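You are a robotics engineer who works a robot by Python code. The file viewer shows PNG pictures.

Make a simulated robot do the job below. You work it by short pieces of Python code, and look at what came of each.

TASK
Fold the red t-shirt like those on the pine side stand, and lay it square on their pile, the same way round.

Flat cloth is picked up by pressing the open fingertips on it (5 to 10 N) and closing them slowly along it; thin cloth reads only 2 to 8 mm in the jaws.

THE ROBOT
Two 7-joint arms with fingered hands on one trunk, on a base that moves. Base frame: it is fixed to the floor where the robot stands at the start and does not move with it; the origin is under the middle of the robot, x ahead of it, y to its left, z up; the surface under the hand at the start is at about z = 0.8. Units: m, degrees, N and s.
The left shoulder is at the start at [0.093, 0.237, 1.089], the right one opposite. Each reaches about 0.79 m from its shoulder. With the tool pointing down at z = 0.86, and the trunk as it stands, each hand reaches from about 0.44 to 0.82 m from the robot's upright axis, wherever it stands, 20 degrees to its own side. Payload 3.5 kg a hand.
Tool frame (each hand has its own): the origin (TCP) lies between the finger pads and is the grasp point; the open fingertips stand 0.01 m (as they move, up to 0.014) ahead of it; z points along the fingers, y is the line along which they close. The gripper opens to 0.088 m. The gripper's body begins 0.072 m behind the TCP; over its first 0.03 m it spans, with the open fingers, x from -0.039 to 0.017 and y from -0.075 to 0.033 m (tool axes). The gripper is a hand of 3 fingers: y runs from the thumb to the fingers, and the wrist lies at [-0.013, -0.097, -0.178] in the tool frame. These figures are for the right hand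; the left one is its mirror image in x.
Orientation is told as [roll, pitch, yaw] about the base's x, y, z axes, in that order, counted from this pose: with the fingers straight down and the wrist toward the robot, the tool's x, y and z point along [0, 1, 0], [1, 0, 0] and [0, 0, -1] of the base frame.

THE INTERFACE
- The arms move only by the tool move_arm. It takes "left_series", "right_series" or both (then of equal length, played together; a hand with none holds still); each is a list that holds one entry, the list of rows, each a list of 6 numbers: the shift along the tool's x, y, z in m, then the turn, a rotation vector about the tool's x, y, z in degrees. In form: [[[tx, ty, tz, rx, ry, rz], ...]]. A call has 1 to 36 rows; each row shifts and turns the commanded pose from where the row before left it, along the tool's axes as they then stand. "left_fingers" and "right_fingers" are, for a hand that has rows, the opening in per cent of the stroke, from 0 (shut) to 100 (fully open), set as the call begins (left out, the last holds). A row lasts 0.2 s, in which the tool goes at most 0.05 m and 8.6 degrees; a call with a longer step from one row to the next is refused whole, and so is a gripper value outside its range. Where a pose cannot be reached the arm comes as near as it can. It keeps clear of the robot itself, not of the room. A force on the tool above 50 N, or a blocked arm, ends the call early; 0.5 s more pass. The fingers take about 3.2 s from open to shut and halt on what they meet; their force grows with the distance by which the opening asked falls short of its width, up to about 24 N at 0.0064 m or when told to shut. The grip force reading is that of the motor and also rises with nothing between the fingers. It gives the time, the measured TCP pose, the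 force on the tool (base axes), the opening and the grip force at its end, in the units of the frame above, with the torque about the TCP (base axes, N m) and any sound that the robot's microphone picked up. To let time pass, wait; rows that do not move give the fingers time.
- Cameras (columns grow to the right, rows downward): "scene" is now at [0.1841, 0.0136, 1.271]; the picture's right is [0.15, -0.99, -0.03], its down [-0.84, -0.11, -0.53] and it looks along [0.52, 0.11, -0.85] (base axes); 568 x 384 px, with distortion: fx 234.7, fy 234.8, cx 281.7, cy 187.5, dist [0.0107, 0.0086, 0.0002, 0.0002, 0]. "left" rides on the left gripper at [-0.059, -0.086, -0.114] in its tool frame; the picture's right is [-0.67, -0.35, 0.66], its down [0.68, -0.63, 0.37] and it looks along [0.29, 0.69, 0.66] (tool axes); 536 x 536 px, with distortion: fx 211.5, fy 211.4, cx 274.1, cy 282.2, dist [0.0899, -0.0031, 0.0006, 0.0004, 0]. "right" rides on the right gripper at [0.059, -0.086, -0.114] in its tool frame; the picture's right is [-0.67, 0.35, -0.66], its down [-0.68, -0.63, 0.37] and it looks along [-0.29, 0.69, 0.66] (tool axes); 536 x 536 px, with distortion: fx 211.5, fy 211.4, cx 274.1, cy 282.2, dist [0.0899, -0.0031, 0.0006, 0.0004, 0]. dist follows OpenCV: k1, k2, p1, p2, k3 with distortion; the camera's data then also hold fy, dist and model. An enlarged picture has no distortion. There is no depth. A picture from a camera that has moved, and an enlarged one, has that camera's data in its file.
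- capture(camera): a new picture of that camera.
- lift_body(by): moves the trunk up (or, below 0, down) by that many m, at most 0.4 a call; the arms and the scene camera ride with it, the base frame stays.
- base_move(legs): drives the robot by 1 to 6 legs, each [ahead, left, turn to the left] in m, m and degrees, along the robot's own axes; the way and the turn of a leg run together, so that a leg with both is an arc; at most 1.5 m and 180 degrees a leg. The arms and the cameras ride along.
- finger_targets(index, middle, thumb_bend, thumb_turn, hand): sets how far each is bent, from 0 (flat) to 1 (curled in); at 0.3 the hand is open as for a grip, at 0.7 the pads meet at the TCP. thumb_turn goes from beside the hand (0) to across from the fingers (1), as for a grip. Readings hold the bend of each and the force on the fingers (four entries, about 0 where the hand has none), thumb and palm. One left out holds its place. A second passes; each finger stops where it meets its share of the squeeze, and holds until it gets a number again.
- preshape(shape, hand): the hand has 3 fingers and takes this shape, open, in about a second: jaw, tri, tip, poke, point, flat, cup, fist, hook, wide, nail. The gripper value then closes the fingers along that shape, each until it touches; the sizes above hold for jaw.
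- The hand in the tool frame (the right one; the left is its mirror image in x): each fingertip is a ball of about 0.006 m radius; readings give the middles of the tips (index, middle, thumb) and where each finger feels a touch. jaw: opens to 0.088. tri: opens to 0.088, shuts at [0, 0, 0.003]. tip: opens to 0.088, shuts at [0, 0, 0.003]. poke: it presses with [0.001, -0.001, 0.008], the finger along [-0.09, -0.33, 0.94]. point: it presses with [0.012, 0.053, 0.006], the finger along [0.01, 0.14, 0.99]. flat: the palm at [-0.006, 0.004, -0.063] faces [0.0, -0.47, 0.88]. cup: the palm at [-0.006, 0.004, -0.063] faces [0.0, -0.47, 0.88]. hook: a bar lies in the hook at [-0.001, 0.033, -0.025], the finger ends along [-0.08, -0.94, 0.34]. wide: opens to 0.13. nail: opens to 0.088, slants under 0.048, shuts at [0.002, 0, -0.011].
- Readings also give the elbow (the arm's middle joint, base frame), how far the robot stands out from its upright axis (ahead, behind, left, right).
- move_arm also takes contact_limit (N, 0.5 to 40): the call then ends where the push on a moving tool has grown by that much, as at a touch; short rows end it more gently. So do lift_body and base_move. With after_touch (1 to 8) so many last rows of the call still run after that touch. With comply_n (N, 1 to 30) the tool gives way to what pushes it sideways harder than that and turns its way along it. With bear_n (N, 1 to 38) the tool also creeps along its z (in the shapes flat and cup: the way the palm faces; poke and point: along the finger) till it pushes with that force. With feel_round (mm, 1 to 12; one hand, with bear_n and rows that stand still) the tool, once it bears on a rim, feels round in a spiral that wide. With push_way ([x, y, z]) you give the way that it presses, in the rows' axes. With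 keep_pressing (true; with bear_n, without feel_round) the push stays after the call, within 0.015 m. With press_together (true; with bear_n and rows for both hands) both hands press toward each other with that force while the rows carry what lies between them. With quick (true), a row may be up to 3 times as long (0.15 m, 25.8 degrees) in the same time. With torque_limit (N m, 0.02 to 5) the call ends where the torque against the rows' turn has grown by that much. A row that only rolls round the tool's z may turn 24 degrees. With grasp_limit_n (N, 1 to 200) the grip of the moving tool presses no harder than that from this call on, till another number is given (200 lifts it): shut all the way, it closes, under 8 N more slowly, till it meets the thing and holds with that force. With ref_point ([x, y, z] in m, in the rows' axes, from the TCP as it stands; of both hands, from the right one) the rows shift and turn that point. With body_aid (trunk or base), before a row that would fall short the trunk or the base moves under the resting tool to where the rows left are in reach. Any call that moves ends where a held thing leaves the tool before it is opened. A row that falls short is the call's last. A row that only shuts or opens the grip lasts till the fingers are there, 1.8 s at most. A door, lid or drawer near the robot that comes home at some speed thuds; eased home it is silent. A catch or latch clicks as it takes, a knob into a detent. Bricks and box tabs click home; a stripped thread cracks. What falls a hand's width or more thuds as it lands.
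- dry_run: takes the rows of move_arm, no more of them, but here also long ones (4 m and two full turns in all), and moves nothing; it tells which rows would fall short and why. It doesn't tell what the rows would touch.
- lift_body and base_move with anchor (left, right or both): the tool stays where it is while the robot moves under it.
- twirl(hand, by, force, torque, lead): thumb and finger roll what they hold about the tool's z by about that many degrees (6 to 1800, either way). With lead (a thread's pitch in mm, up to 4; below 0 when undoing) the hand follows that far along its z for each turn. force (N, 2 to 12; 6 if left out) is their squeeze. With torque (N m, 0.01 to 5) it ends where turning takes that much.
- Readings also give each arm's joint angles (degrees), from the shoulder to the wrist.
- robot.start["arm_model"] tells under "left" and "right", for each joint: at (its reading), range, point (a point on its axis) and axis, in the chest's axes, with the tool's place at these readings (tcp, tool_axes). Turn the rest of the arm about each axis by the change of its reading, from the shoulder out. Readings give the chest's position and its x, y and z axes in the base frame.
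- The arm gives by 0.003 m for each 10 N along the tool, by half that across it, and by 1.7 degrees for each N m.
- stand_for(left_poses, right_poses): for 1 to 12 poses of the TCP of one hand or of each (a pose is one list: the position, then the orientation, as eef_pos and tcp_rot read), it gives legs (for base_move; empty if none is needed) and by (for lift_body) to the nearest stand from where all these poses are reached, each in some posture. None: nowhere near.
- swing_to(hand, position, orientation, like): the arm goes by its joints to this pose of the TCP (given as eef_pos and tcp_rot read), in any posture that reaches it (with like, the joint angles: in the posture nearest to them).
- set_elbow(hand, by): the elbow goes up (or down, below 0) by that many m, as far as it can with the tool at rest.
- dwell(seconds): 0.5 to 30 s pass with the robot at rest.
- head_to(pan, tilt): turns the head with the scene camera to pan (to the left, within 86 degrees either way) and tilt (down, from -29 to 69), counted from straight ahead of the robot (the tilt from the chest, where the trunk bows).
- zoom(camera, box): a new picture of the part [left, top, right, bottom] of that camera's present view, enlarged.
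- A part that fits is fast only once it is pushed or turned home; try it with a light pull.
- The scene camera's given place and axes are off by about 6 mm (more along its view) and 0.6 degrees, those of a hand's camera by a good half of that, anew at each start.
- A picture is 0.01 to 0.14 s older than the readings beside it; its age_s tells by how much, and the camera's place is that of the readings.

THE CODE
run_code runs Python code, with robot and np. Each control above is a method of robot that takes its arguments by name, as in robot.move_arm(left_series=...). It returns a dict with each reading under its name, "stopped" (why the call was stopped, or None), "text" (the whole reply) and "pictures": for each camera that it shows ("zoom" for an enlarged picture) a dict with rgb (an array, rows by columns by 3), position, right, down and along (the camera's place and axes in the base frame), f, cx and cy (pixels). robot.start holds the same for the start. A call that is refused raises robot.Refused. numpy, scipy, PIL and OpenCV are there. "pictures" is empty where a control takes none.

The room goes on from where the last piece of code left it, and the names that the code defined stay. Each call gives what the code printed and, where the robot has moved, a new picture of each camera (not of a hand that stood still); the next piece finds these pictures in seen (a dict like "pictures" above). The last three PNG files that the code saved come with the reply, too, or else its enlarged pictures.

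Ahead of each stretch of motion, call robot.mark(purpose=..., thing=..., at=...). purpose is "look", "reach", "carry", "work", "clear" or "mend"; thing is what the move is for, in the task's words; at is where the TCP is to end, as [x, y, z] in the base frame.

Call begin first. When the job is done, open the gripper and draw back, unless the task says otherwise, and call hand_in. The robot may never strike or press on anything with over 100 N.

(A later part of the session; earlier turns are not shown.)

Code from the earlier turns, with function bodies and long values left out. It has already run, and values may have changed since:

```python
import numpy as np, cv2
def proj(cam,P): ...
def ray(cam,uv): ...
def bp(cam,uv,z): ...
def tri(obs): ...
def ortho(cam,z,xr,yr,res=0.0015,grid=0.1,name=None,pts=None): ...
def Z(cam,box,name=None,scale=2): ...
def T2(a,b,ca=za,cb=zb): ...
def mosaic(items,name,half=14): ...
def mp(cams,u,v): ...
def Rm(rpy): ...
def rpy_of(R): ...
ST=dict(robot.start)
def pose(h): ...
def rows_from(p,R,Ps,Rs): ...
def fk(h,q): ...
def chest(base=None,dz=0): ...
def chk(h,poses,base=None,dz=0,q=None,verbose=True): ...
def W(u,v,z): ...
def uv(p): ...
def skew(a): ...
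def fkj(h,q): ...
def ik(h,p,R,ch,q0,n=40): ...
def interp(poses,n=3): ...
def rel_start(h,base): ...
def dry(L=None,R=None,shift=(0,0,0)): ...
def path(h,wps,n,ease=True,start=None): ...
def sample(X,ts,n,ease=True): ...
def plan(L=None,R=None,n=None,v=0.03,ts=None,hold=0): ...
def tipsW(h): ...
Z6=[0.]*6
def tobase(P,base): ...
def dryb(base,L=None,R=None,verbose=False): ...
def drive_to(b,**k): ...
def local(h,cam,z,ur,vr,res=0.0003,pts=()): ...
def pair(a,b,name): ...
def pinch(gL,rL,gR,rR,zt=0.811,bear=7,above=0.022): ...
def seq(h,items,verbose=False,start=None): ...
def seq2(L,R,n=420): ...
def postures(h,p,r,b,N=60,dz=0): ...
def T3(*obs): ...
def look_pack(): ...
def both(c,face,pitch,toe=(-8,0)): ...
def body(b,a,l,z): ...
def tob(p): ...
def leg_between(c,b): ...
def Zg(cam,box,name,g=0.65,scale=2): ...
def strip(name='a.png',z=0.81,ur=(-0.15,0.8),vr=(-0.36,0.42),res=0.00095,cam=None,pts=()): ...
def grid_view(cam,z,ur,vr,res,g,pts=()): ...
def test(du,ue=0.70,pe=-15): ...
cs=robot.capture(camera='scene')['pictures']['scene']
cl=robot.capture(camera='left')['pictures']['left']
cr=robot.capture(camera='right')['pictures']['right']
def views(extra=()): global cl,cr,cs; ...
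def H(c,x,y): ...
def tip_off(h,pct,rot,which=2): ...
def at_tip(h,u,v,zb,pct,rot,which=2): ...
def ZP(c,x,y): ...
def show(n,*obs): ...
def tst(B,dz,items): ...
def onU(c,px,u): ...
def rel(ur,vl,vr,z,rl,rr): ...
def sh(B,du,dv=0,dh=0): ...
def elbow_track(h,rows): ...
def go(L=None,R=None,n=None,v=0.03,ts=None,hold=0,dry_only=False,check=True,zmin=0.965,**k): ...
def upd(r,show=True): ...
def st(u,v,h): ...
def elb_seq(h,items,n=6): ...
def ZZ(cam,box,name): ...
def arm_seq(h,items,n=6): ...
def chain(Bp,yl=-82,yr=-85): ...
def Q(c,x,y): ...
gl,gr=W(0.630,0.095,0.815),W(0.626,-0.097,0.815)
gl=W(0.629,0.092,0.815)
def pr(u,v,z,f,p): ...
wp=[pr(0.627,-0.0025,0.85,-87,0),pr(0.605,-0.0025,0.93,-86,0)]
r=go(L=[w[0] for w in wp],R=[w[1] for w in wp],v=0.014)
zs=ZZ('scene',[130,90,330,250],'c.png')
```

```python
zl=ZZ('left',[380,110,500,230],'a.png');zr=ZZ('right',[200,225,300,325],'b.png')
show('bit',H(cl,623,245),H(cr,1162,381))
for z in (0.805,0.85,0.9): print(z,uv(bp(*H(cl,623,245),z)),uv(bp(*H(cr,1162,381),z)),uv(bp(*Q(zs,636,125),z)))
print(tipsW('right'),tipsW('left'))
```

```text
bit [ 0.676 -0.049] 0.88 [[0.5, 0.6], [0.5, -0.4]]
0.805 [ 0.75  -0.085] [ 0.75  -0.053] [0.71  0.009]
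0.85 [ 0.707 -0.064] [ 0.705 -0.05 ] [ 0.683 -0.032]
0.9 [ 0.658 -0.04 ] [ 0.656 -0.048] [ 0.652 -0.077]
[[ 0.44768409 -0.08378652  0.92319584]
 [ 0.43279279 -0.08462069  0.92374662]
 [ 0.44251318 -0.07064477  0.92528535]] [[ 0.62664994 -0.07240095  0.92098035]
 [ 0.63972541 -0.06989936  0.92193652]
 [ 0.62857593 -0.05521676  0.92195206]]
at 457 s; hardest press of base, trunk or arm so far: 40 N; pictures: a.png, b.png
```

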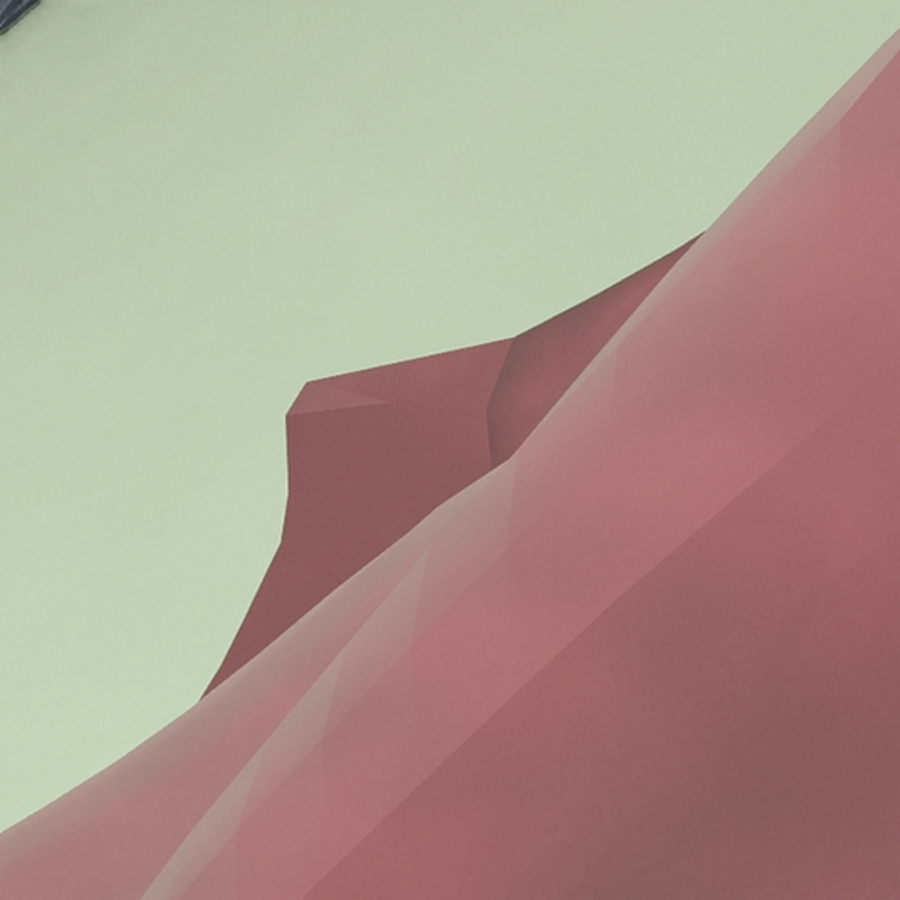

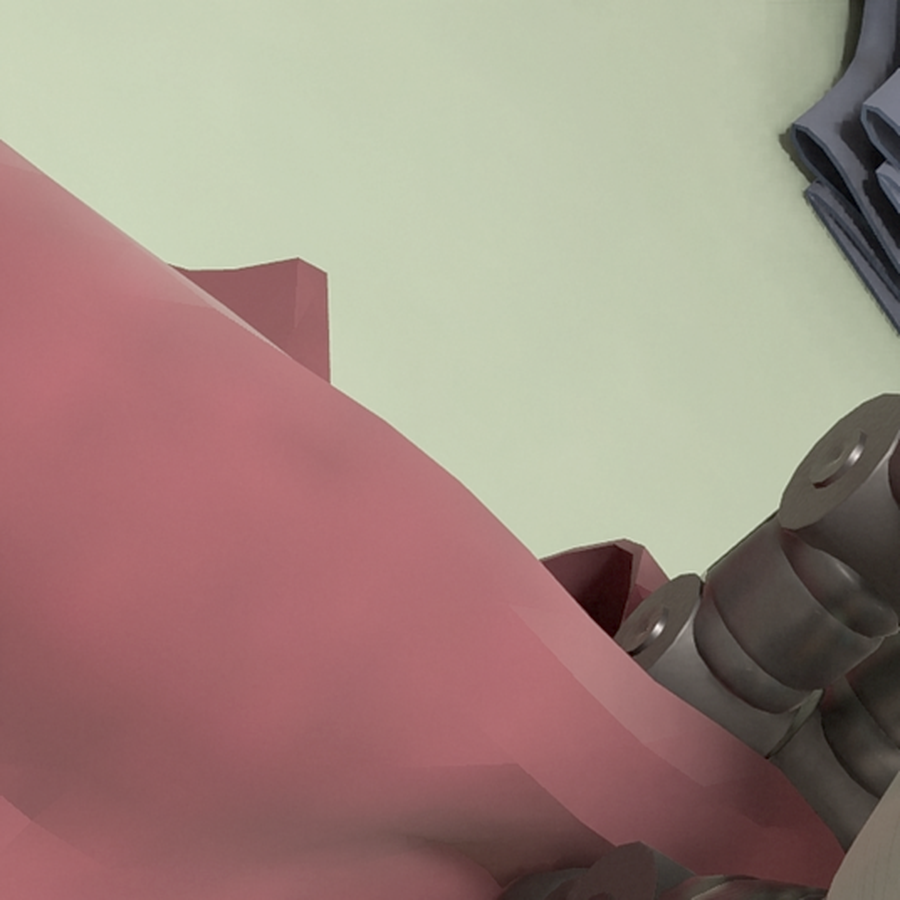

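```python
robot.mark(purpose='carry',thing='red t-shirt: lift it by the collar end',at=W(0.565,0.092,1.06).tolist())
wp=[pr(0.585,-0.0025,0.99,-84,0),pr(0.562,-0.0025,1.06,-78,0)]
r=go(L=[w[0] for w in wp],R=[w[1] for w in wp],v=0.016)
views();zs=ZZ('scene',[140,40,340,240],'c.png')
```

```text
elbow left now [0.5, 0.29, 1.065] lowest [0.502 0.289 1.066] end [0.501 0.332 1.134]
  elbow right now [0.173, -0.132, 1.137] lowest [ 0.175 -0.129  1.139] end [ 0.164 -0.113  1.209]
t 460.0 stopped None base [-0.0285, 0.1951, -42.3]
  left [0.6248, -0.0096, 1.06] [-0.1, 0.2, -72.7] F [-0.1, 0.9, -1.0] w 0.003 gf 24.5 ff [0.0, 0.0, 0.1, 0.1, 0.0, 0.0]
  right [0.4401, -0.0491, 1.0599] [-0.2, 0.0, -75.9] F [-0.5, 0.8, -0.9] w 0.0018 gf 24.3 ff [0.0, 0.0, 0.0, 0.0, 0.0, 0.0]
  elbows [0.498, 0.334, 1.137] [0.16, -0.114, 1.213]
at 461 s; hardest press of base, trunk or arm so far: 40 N; pictures: scene, right, left, s.png, h.png, c.png
```

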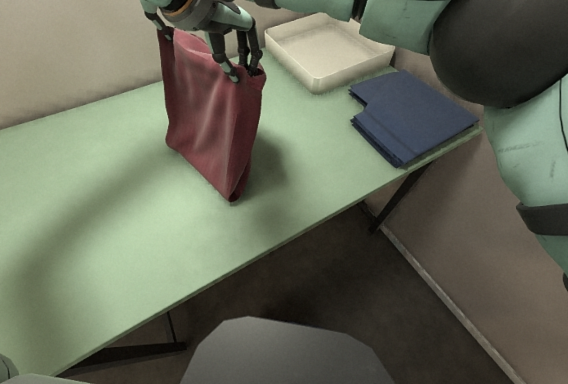

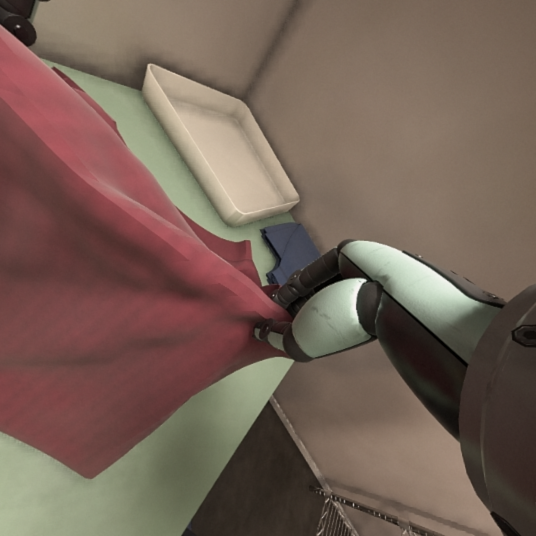

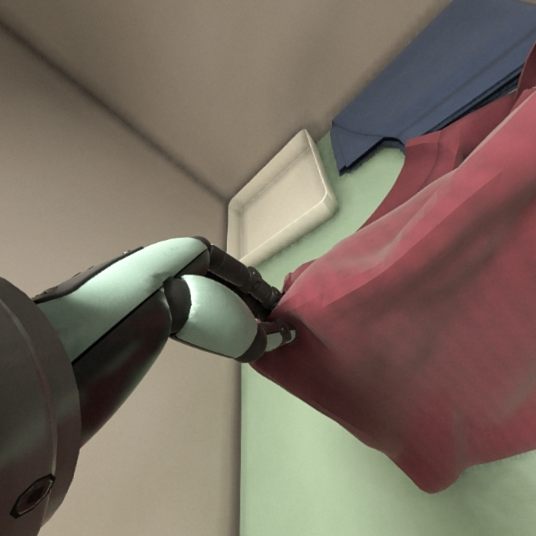

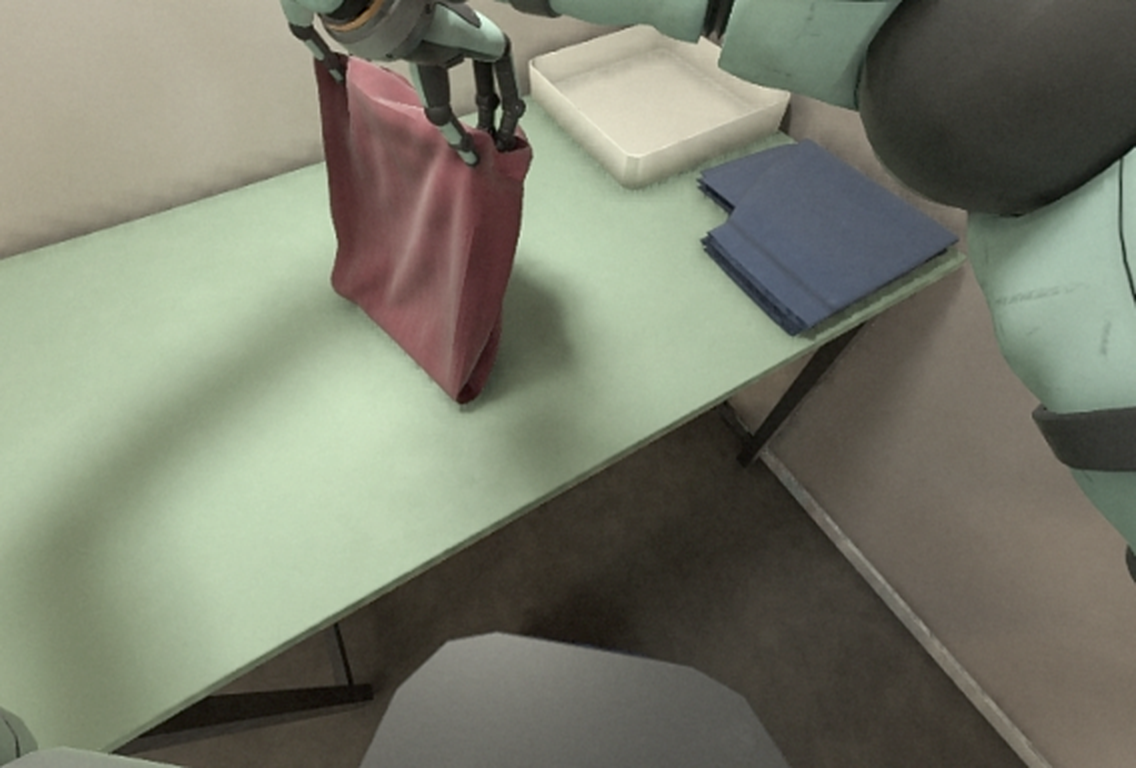

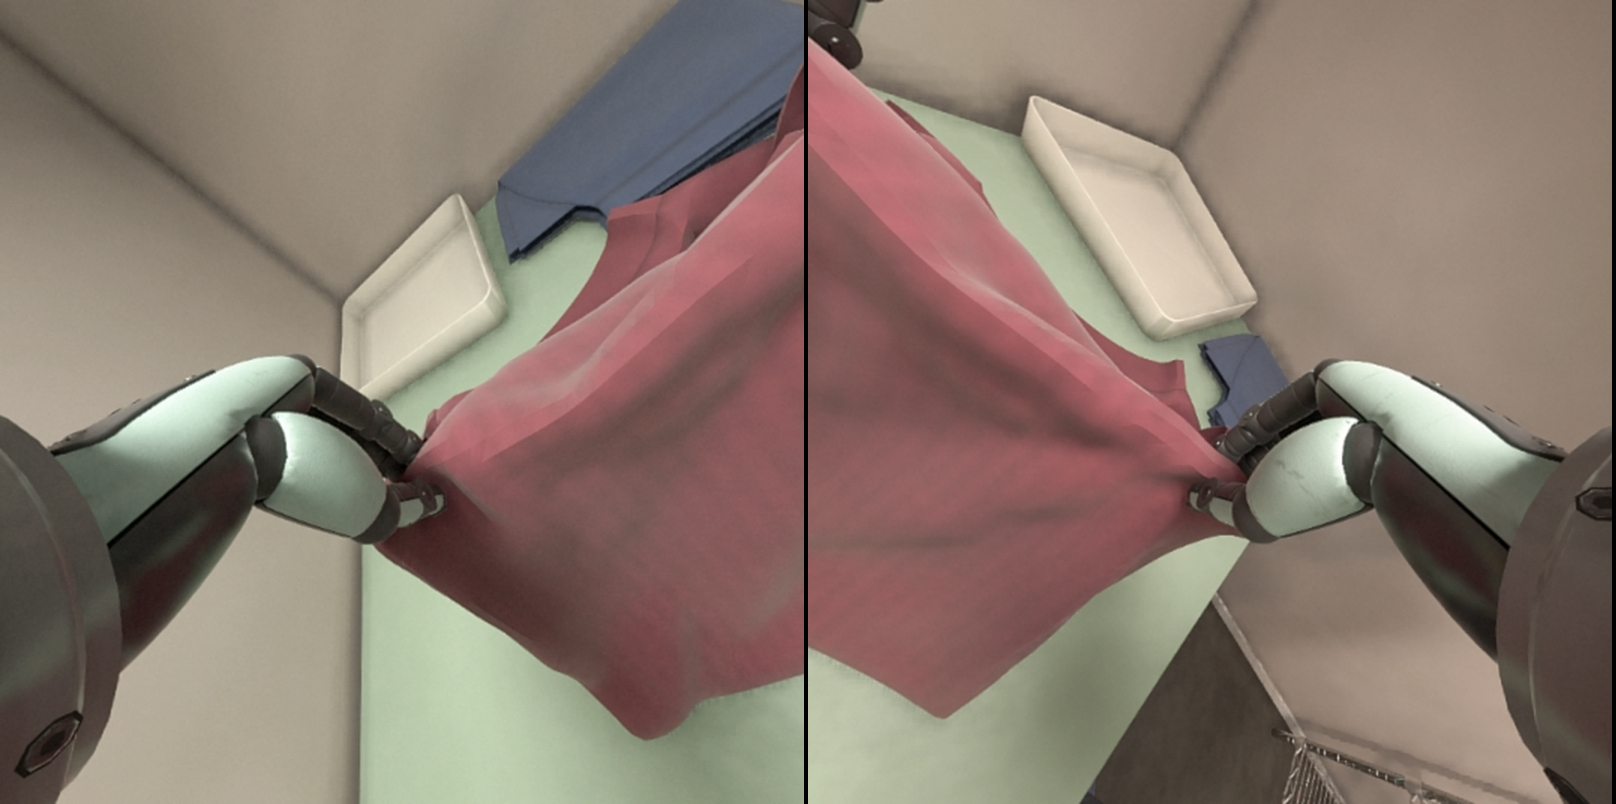

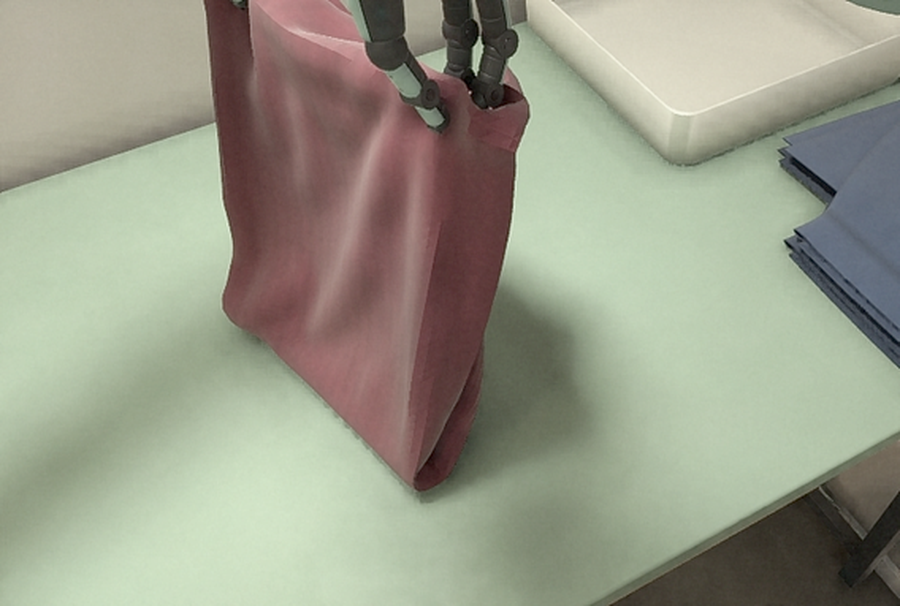

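```python
p=show('near neck',H(cl,608,207),H(cr,1182,360))
print('dist to right tcp',np.linalg.norm(p-pose('right')[0]),p-pose('right')[0])
zl=ZZ('left',[346,60,536,250],'a.png');zr=ZZ('right',[20,30,200,210],'b.png');zs=ZZ('scene',[210,40,290,120],'c.png')
p=show('near neck',H(cl,608,207),H(cr,1182,360))
```

```text
near neck [ 0.641 -0.038] 1.041 [[1.5, 1.9], [1.4, -1.2]]
dist to right tcp 0.08808040793139178 [ 0.06126352 -0.06049032 -0.01859733]
near neck [ 0.641 -0.038] 1.041 [[1.5, 1.9], [1.4, -1.2]]
at 465 s; hardest press of base, trunk or arm so far: 40 N; pictures: a.png, b.png, c.png
```

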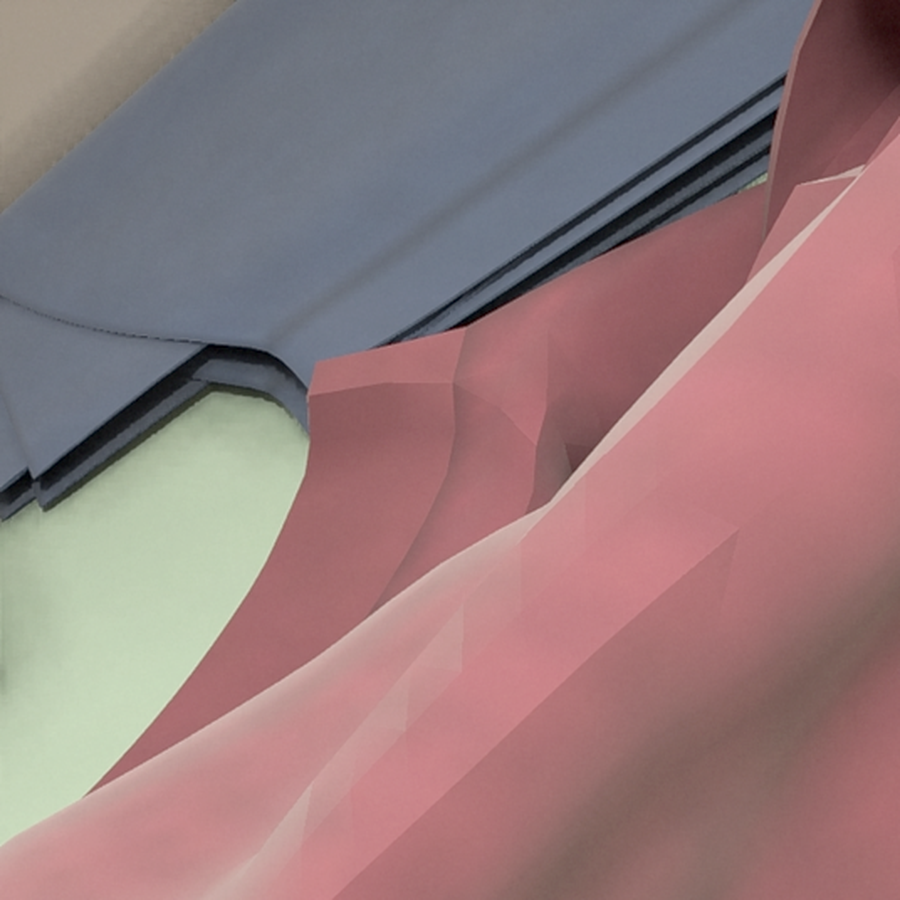

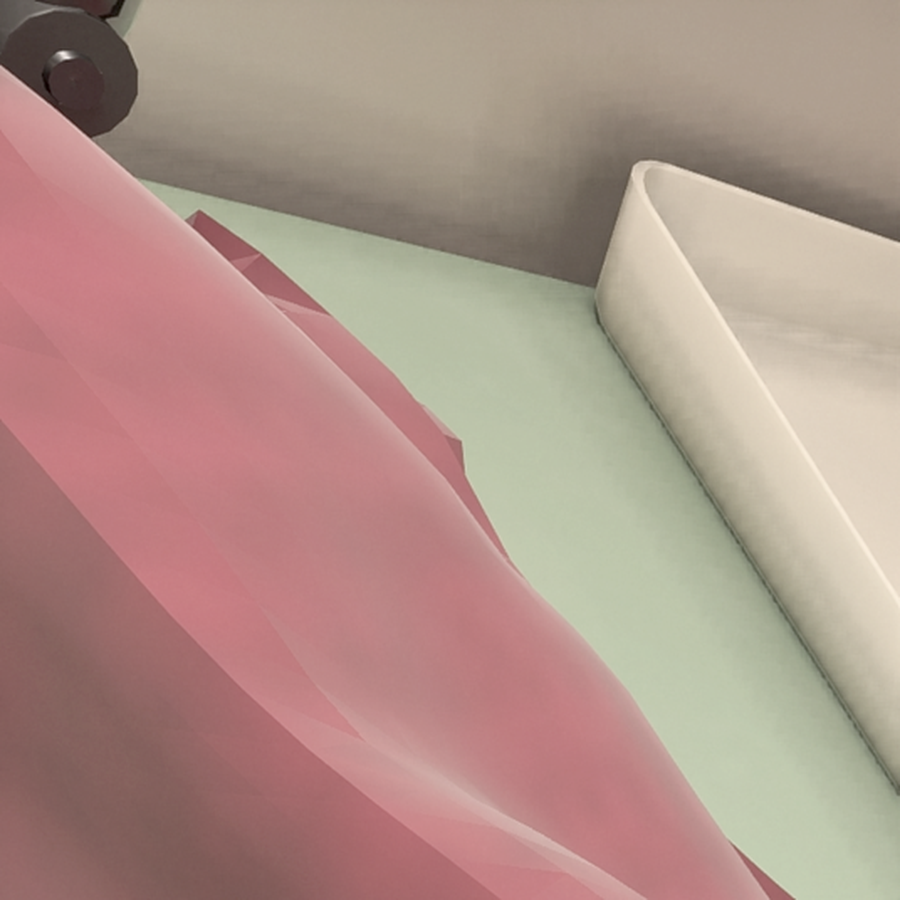

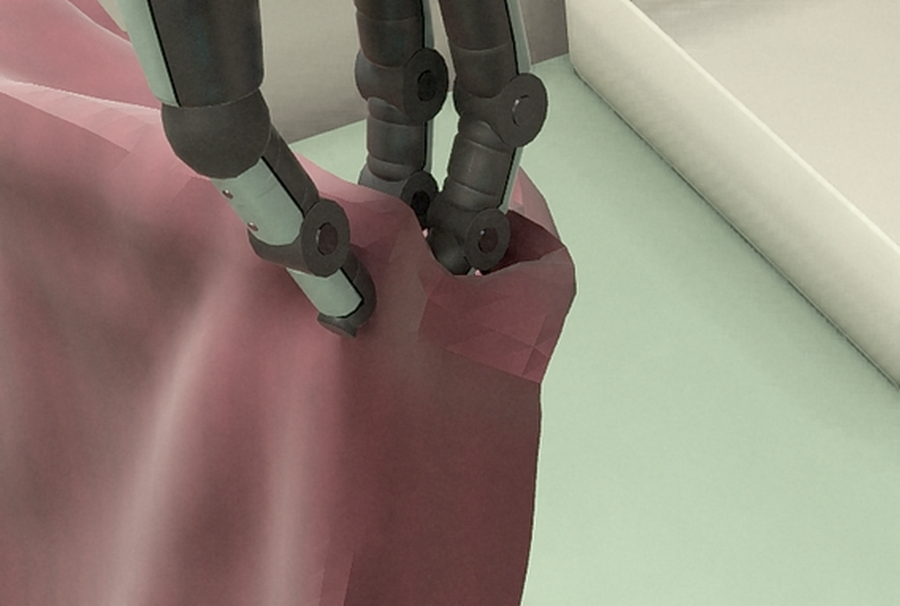

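```python
robot.mark(purpose='carry',thing='red t-shirt to the pile on the pine stand',at=pr(0.60,-0.01,1.165,-42,-20)[0][0].tolist())
wp=[pr(0.558,-0.0025,1.115,-67,-5),pr(0.57,-0.005,1.155,-53,-13),pr(0.60,-0.01,1.165,-42,-20)]
r=go(L=[w[0] for w in wp],R=[w[1] for w in wp],v=0.014)
views()
```

```text
elbow left now [0.498, 0.334, 1.137] lowest [0.5   0.335 1.137] end [0.485 0.368 1.185]
  elbow right now [0.16, -0.114, 1.213] lowest [ 0.125 -0.208  1.192] end [ 0.125 -0.208  1.192]
t 467.8 stopped None base [-0.0285, 0.1951, -42.3]
  left [0.5892, 0.0033, 1.1647] [-0.1, -20.4, -37.1] F [0.7, 1.2, -1.3] w 0.0016 gf 24.1 ff [0.0, 0.1, 0.0, 0.2, 0.1, 0.0]
  right [0.4623, -0.1375, 1.1655] [0.1, -20.2, -40.2] F [-0.8, 0.0, -1.0] w 0.0016 gf 24.4 ff [0.0, 0.1, 0.0, 0.1, 0.0, 0.0]
  elbows [0.482, 0.371, 1.186] [0.112, -0.21, 1.216]
at 468 s; hardest press of base, trunk or arm so far: 40 N; pictures: scene, right, left, s.png, h.png
```

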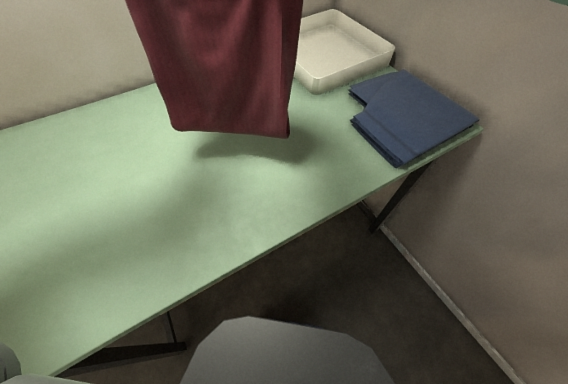

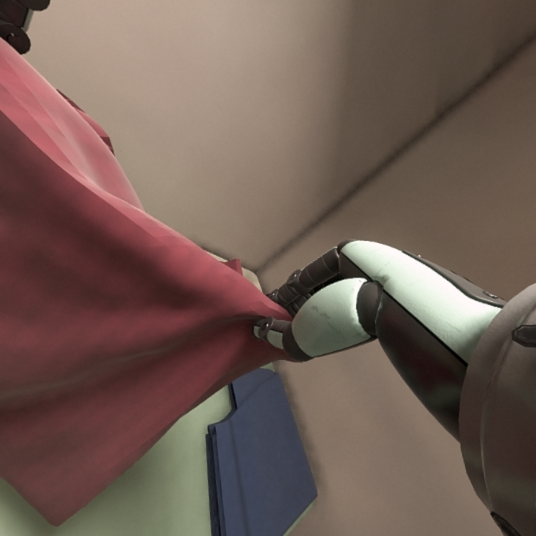

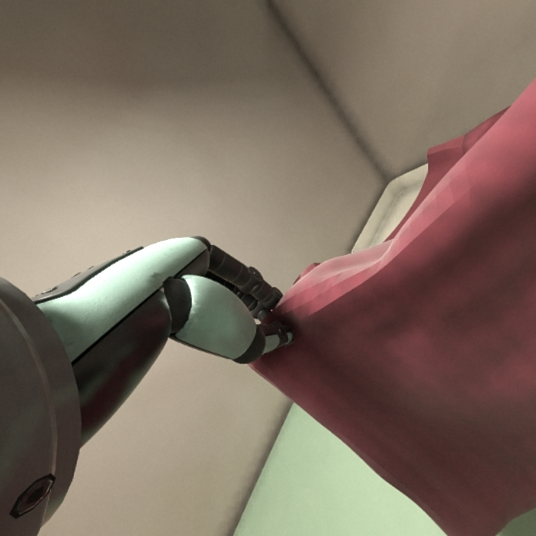

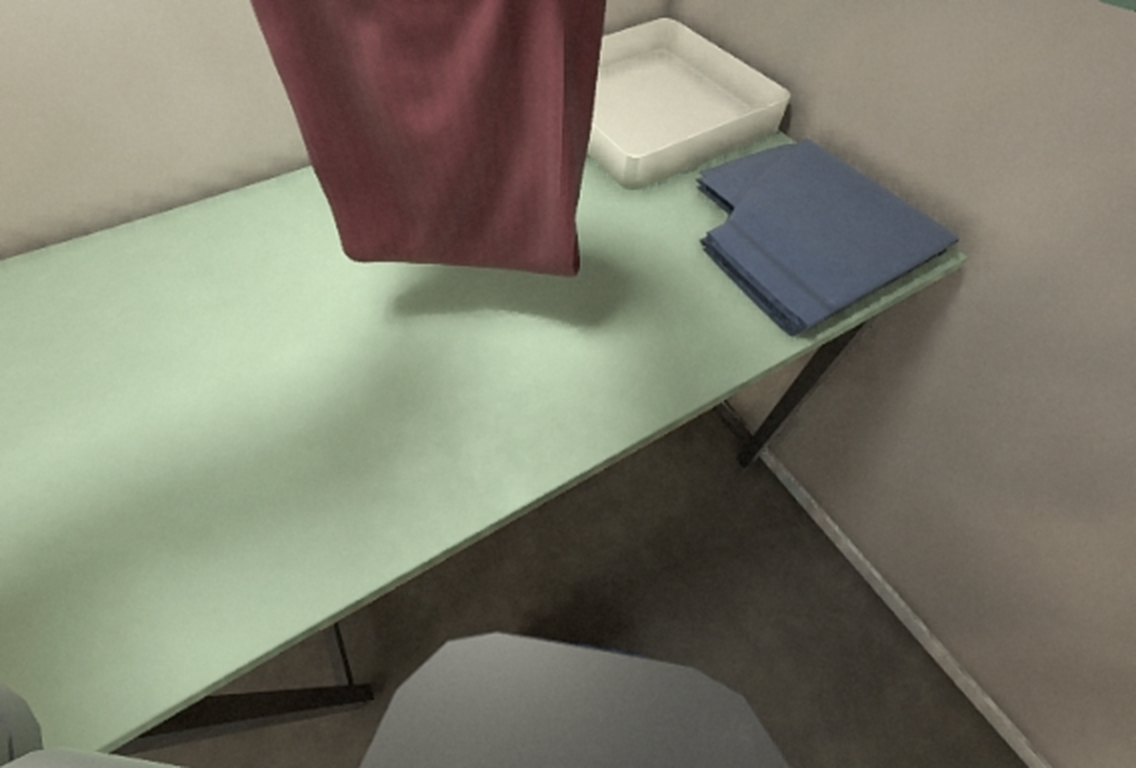

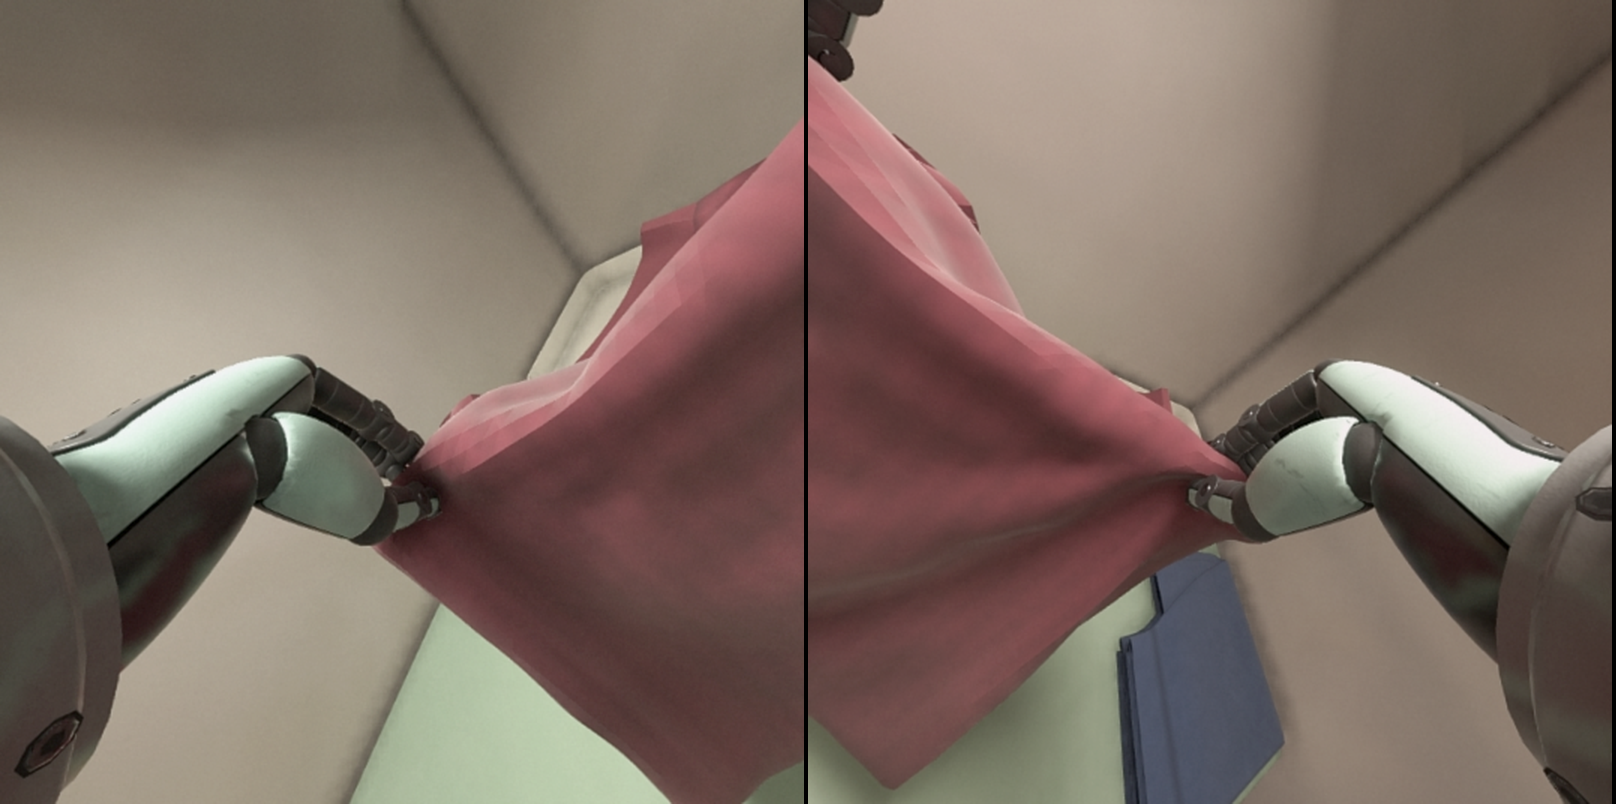

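```python
S=lambda x,y:(cs,((x+.5)/2-.5,(y+.5)/2-.5))
p=show('fold right corner',S(577,274),H(cr,893,788));print(p)
print({k:v for k,v in ST.items() if 'stand' in k or 'out' in k})
robot.mark(purpose='carry',thing='red t-shirt to the pile on the pine stand',at=[0.78,0.92,1.165])
r=drive_to([-0.05,0.50,-3.5])
if r['stopped'] is None:
    b=ST['robot x, y, heading'];c=(pose('left')[0]+pose('right')[0])/2
    th=np.radians(b[2]);lat=-(c[0]-b[0])*np.sin(th)+(c[1]-b[1])*np.cos(th);print('lat',lat)
    r=drive_to([-0.045,b[1]+lat,-3.5],anchor='both')
views()
```

```text
fold right corner [ 0.643 -0.127] 0.906 [[1.2, -0.6], [-4.8, 1.4]]
[ 0.41235688 -0.11676537  0.90559384]
{'stands out': [0.62, 0.26, 0.54, 0.3], "left joints allow a turn about the tool's z of": [110.0, -100.0], "right joints allow a turn about the tool's z of": [50.0, -110.0]}
leg [-0.141  0.278 38.8  ]
t 470.6 stopped None base [-0.0529, 0.5036, -2.6]
  left [0.5471, 0.7502, 1.1651] [-0.1, -20.4, 2.6] F [0.1, 0.5, -1.4] w 0.0005 gf 24.0 ff [0.1, 0.0, 0.0, 0.0, 0.0, 0.0]
  right [0.5396, 0.5603, 1.1656] [0.2, -20.2, -0.5] F [-0.7, 0.7, 0.8] w 0.0014 gf 23.7 ff [0.0, 0.1, 0.0, 0.0, 0.1, 0.0]
lat 0.1785415685808294
leg [-0.002  0.179 -0.9  ]
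t 475.0 stopped None base [-0.045, 0.6844, -3.4]
  left [0.5471, 0.7502, 1.1653] [0.0, -20.4, 2.3] F [-1.3, 2.0, -1.5] w 0.0002 gf 23.8 ff [0.0, 0.0, 0.1, 0.0, 0.1, 0.0]
  right [0.5393, 0.5604, 1.1653] [0.3, -20.2, -0.4] F [-0.4, 1.3, -1.8] w 0.0014 gf 23.9 ff [0.0, 0.0, 0.0, 0.0, 0.1, 0.0]
at 475 s; hardest press of base, trunk or arm so far: 40 N; pictures: scene, right, left, s.png, h.png
```

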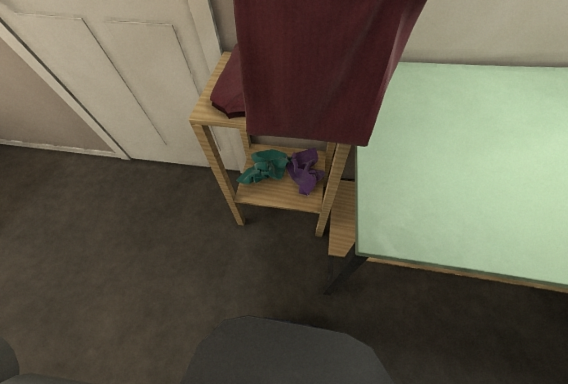

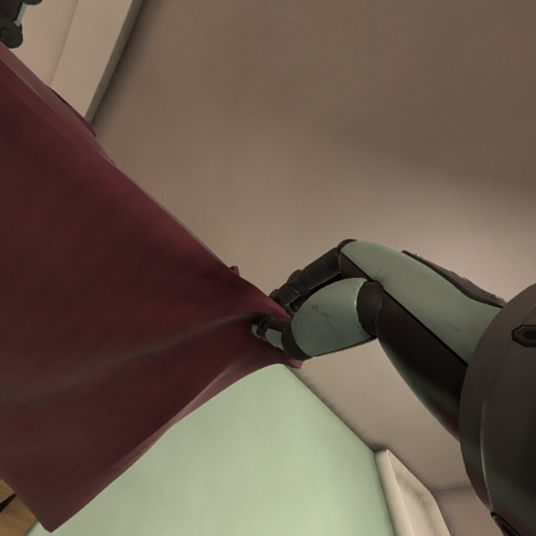

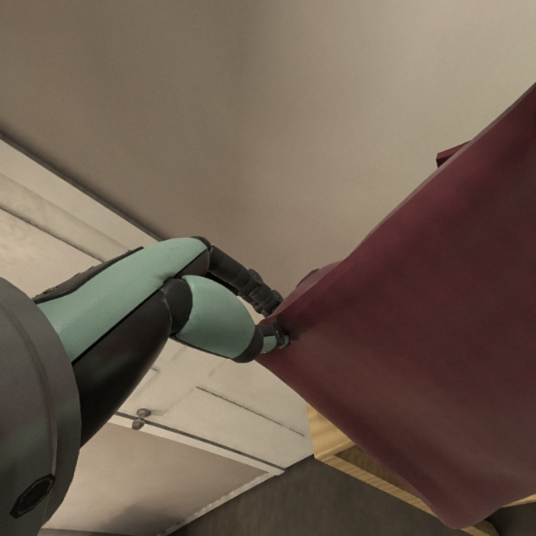

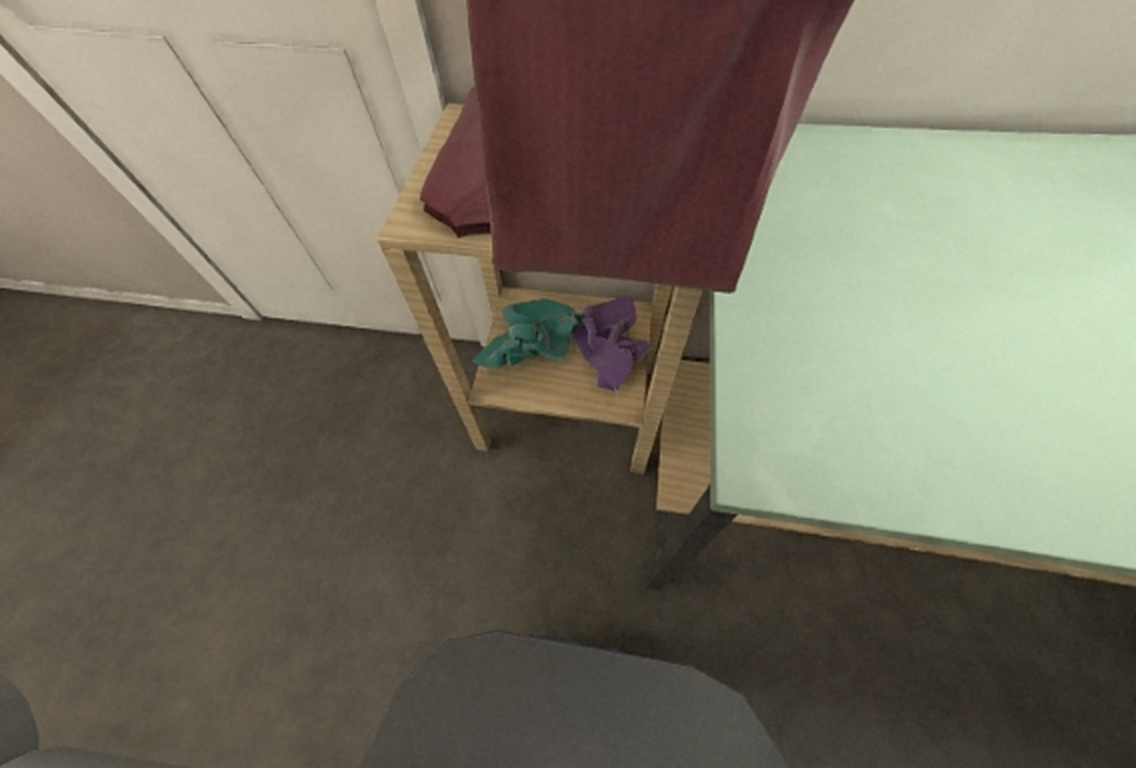

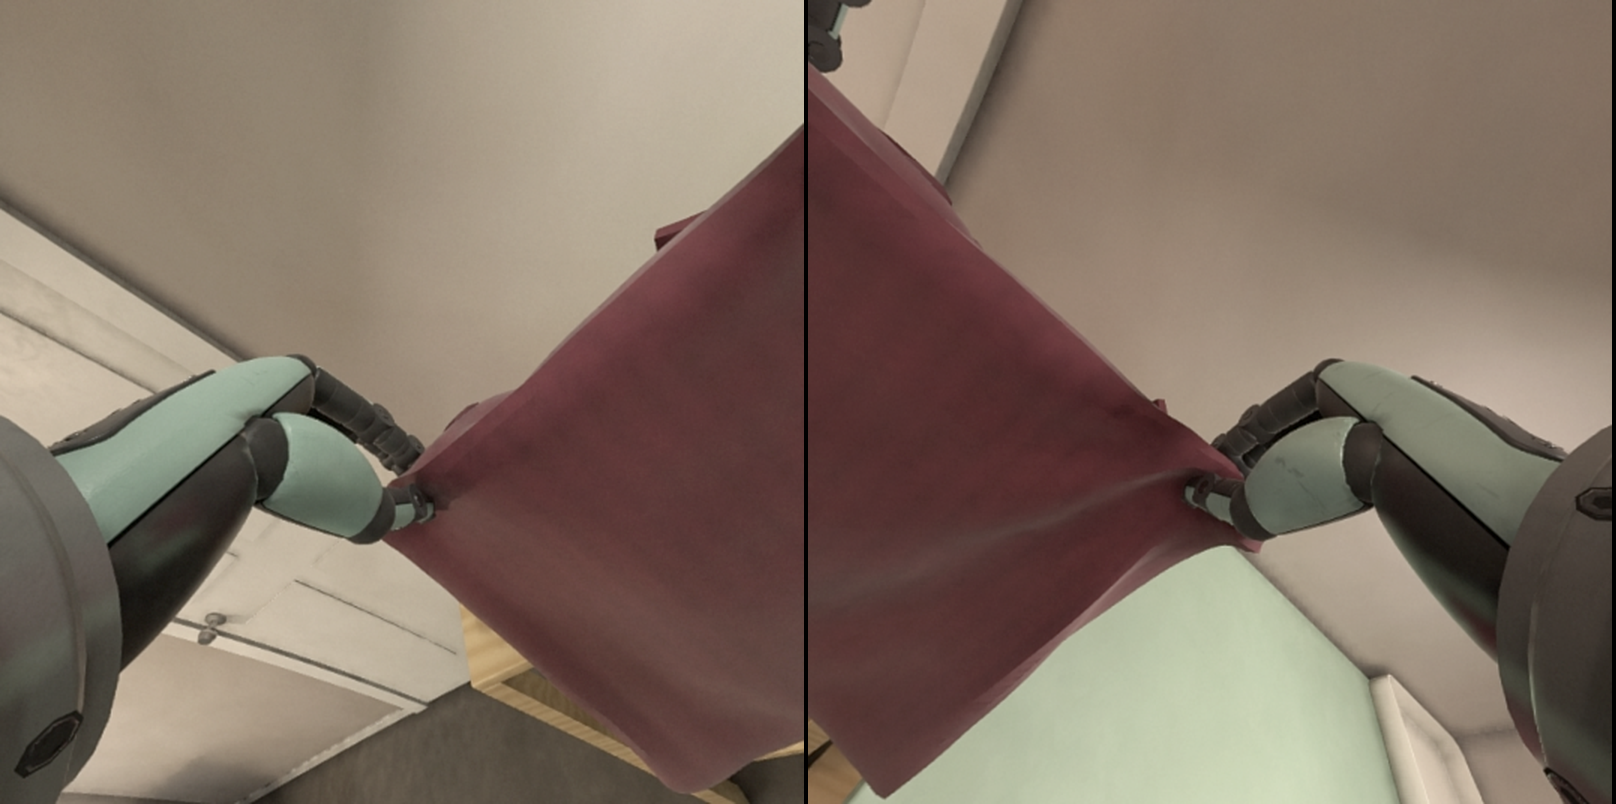

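```python
print('pile left neck',bp(*S(459,232),0.825),'left shoulder',bp(*S(422,198),0.835))
b=ST['robot x, y, heading'];w1=[0.03,0.86,-3.5];w2=[0.195,0.857,-3.5]
robot.mark(purpose='carry',thing='red t-shirt to the pile on the pine stand',at=[0.785,0.915,1.165])
r=upd(robot.base_move(legs=[leg_between(b,w1),leg_between(w1,w2)]))
views()
```

```text
pile left neck [0.64032104 0.89526877 0.825     ] left shoulder [0.69675362 0.96002816 0.835     ]
t 478.1 stopped None base [0.1935, 0.8574, -3.7]
  left [0.7891, 0.9222, 1.1639] [0.0, -20.3, 2.0] F [-1.3, 0.2, -0.9] w 0.0005 gf 24.0 ff [0.0, 0.1, 0.0, 0.0, 0.0, 0.0]
  right [0.7804, 0.7326, 1.1639] [0.2, -20.0, -0.7] F [-0.3, 0.1, -0.2] w 0.0014 gf 24.0 ff [0.0, 0.1, 0.1, 0.0, 0.1, 0.0]
at 478 s; hardest press of base, trunk or arm so far: 40 N; pictures: scene, right, left, s.png, h.png
```

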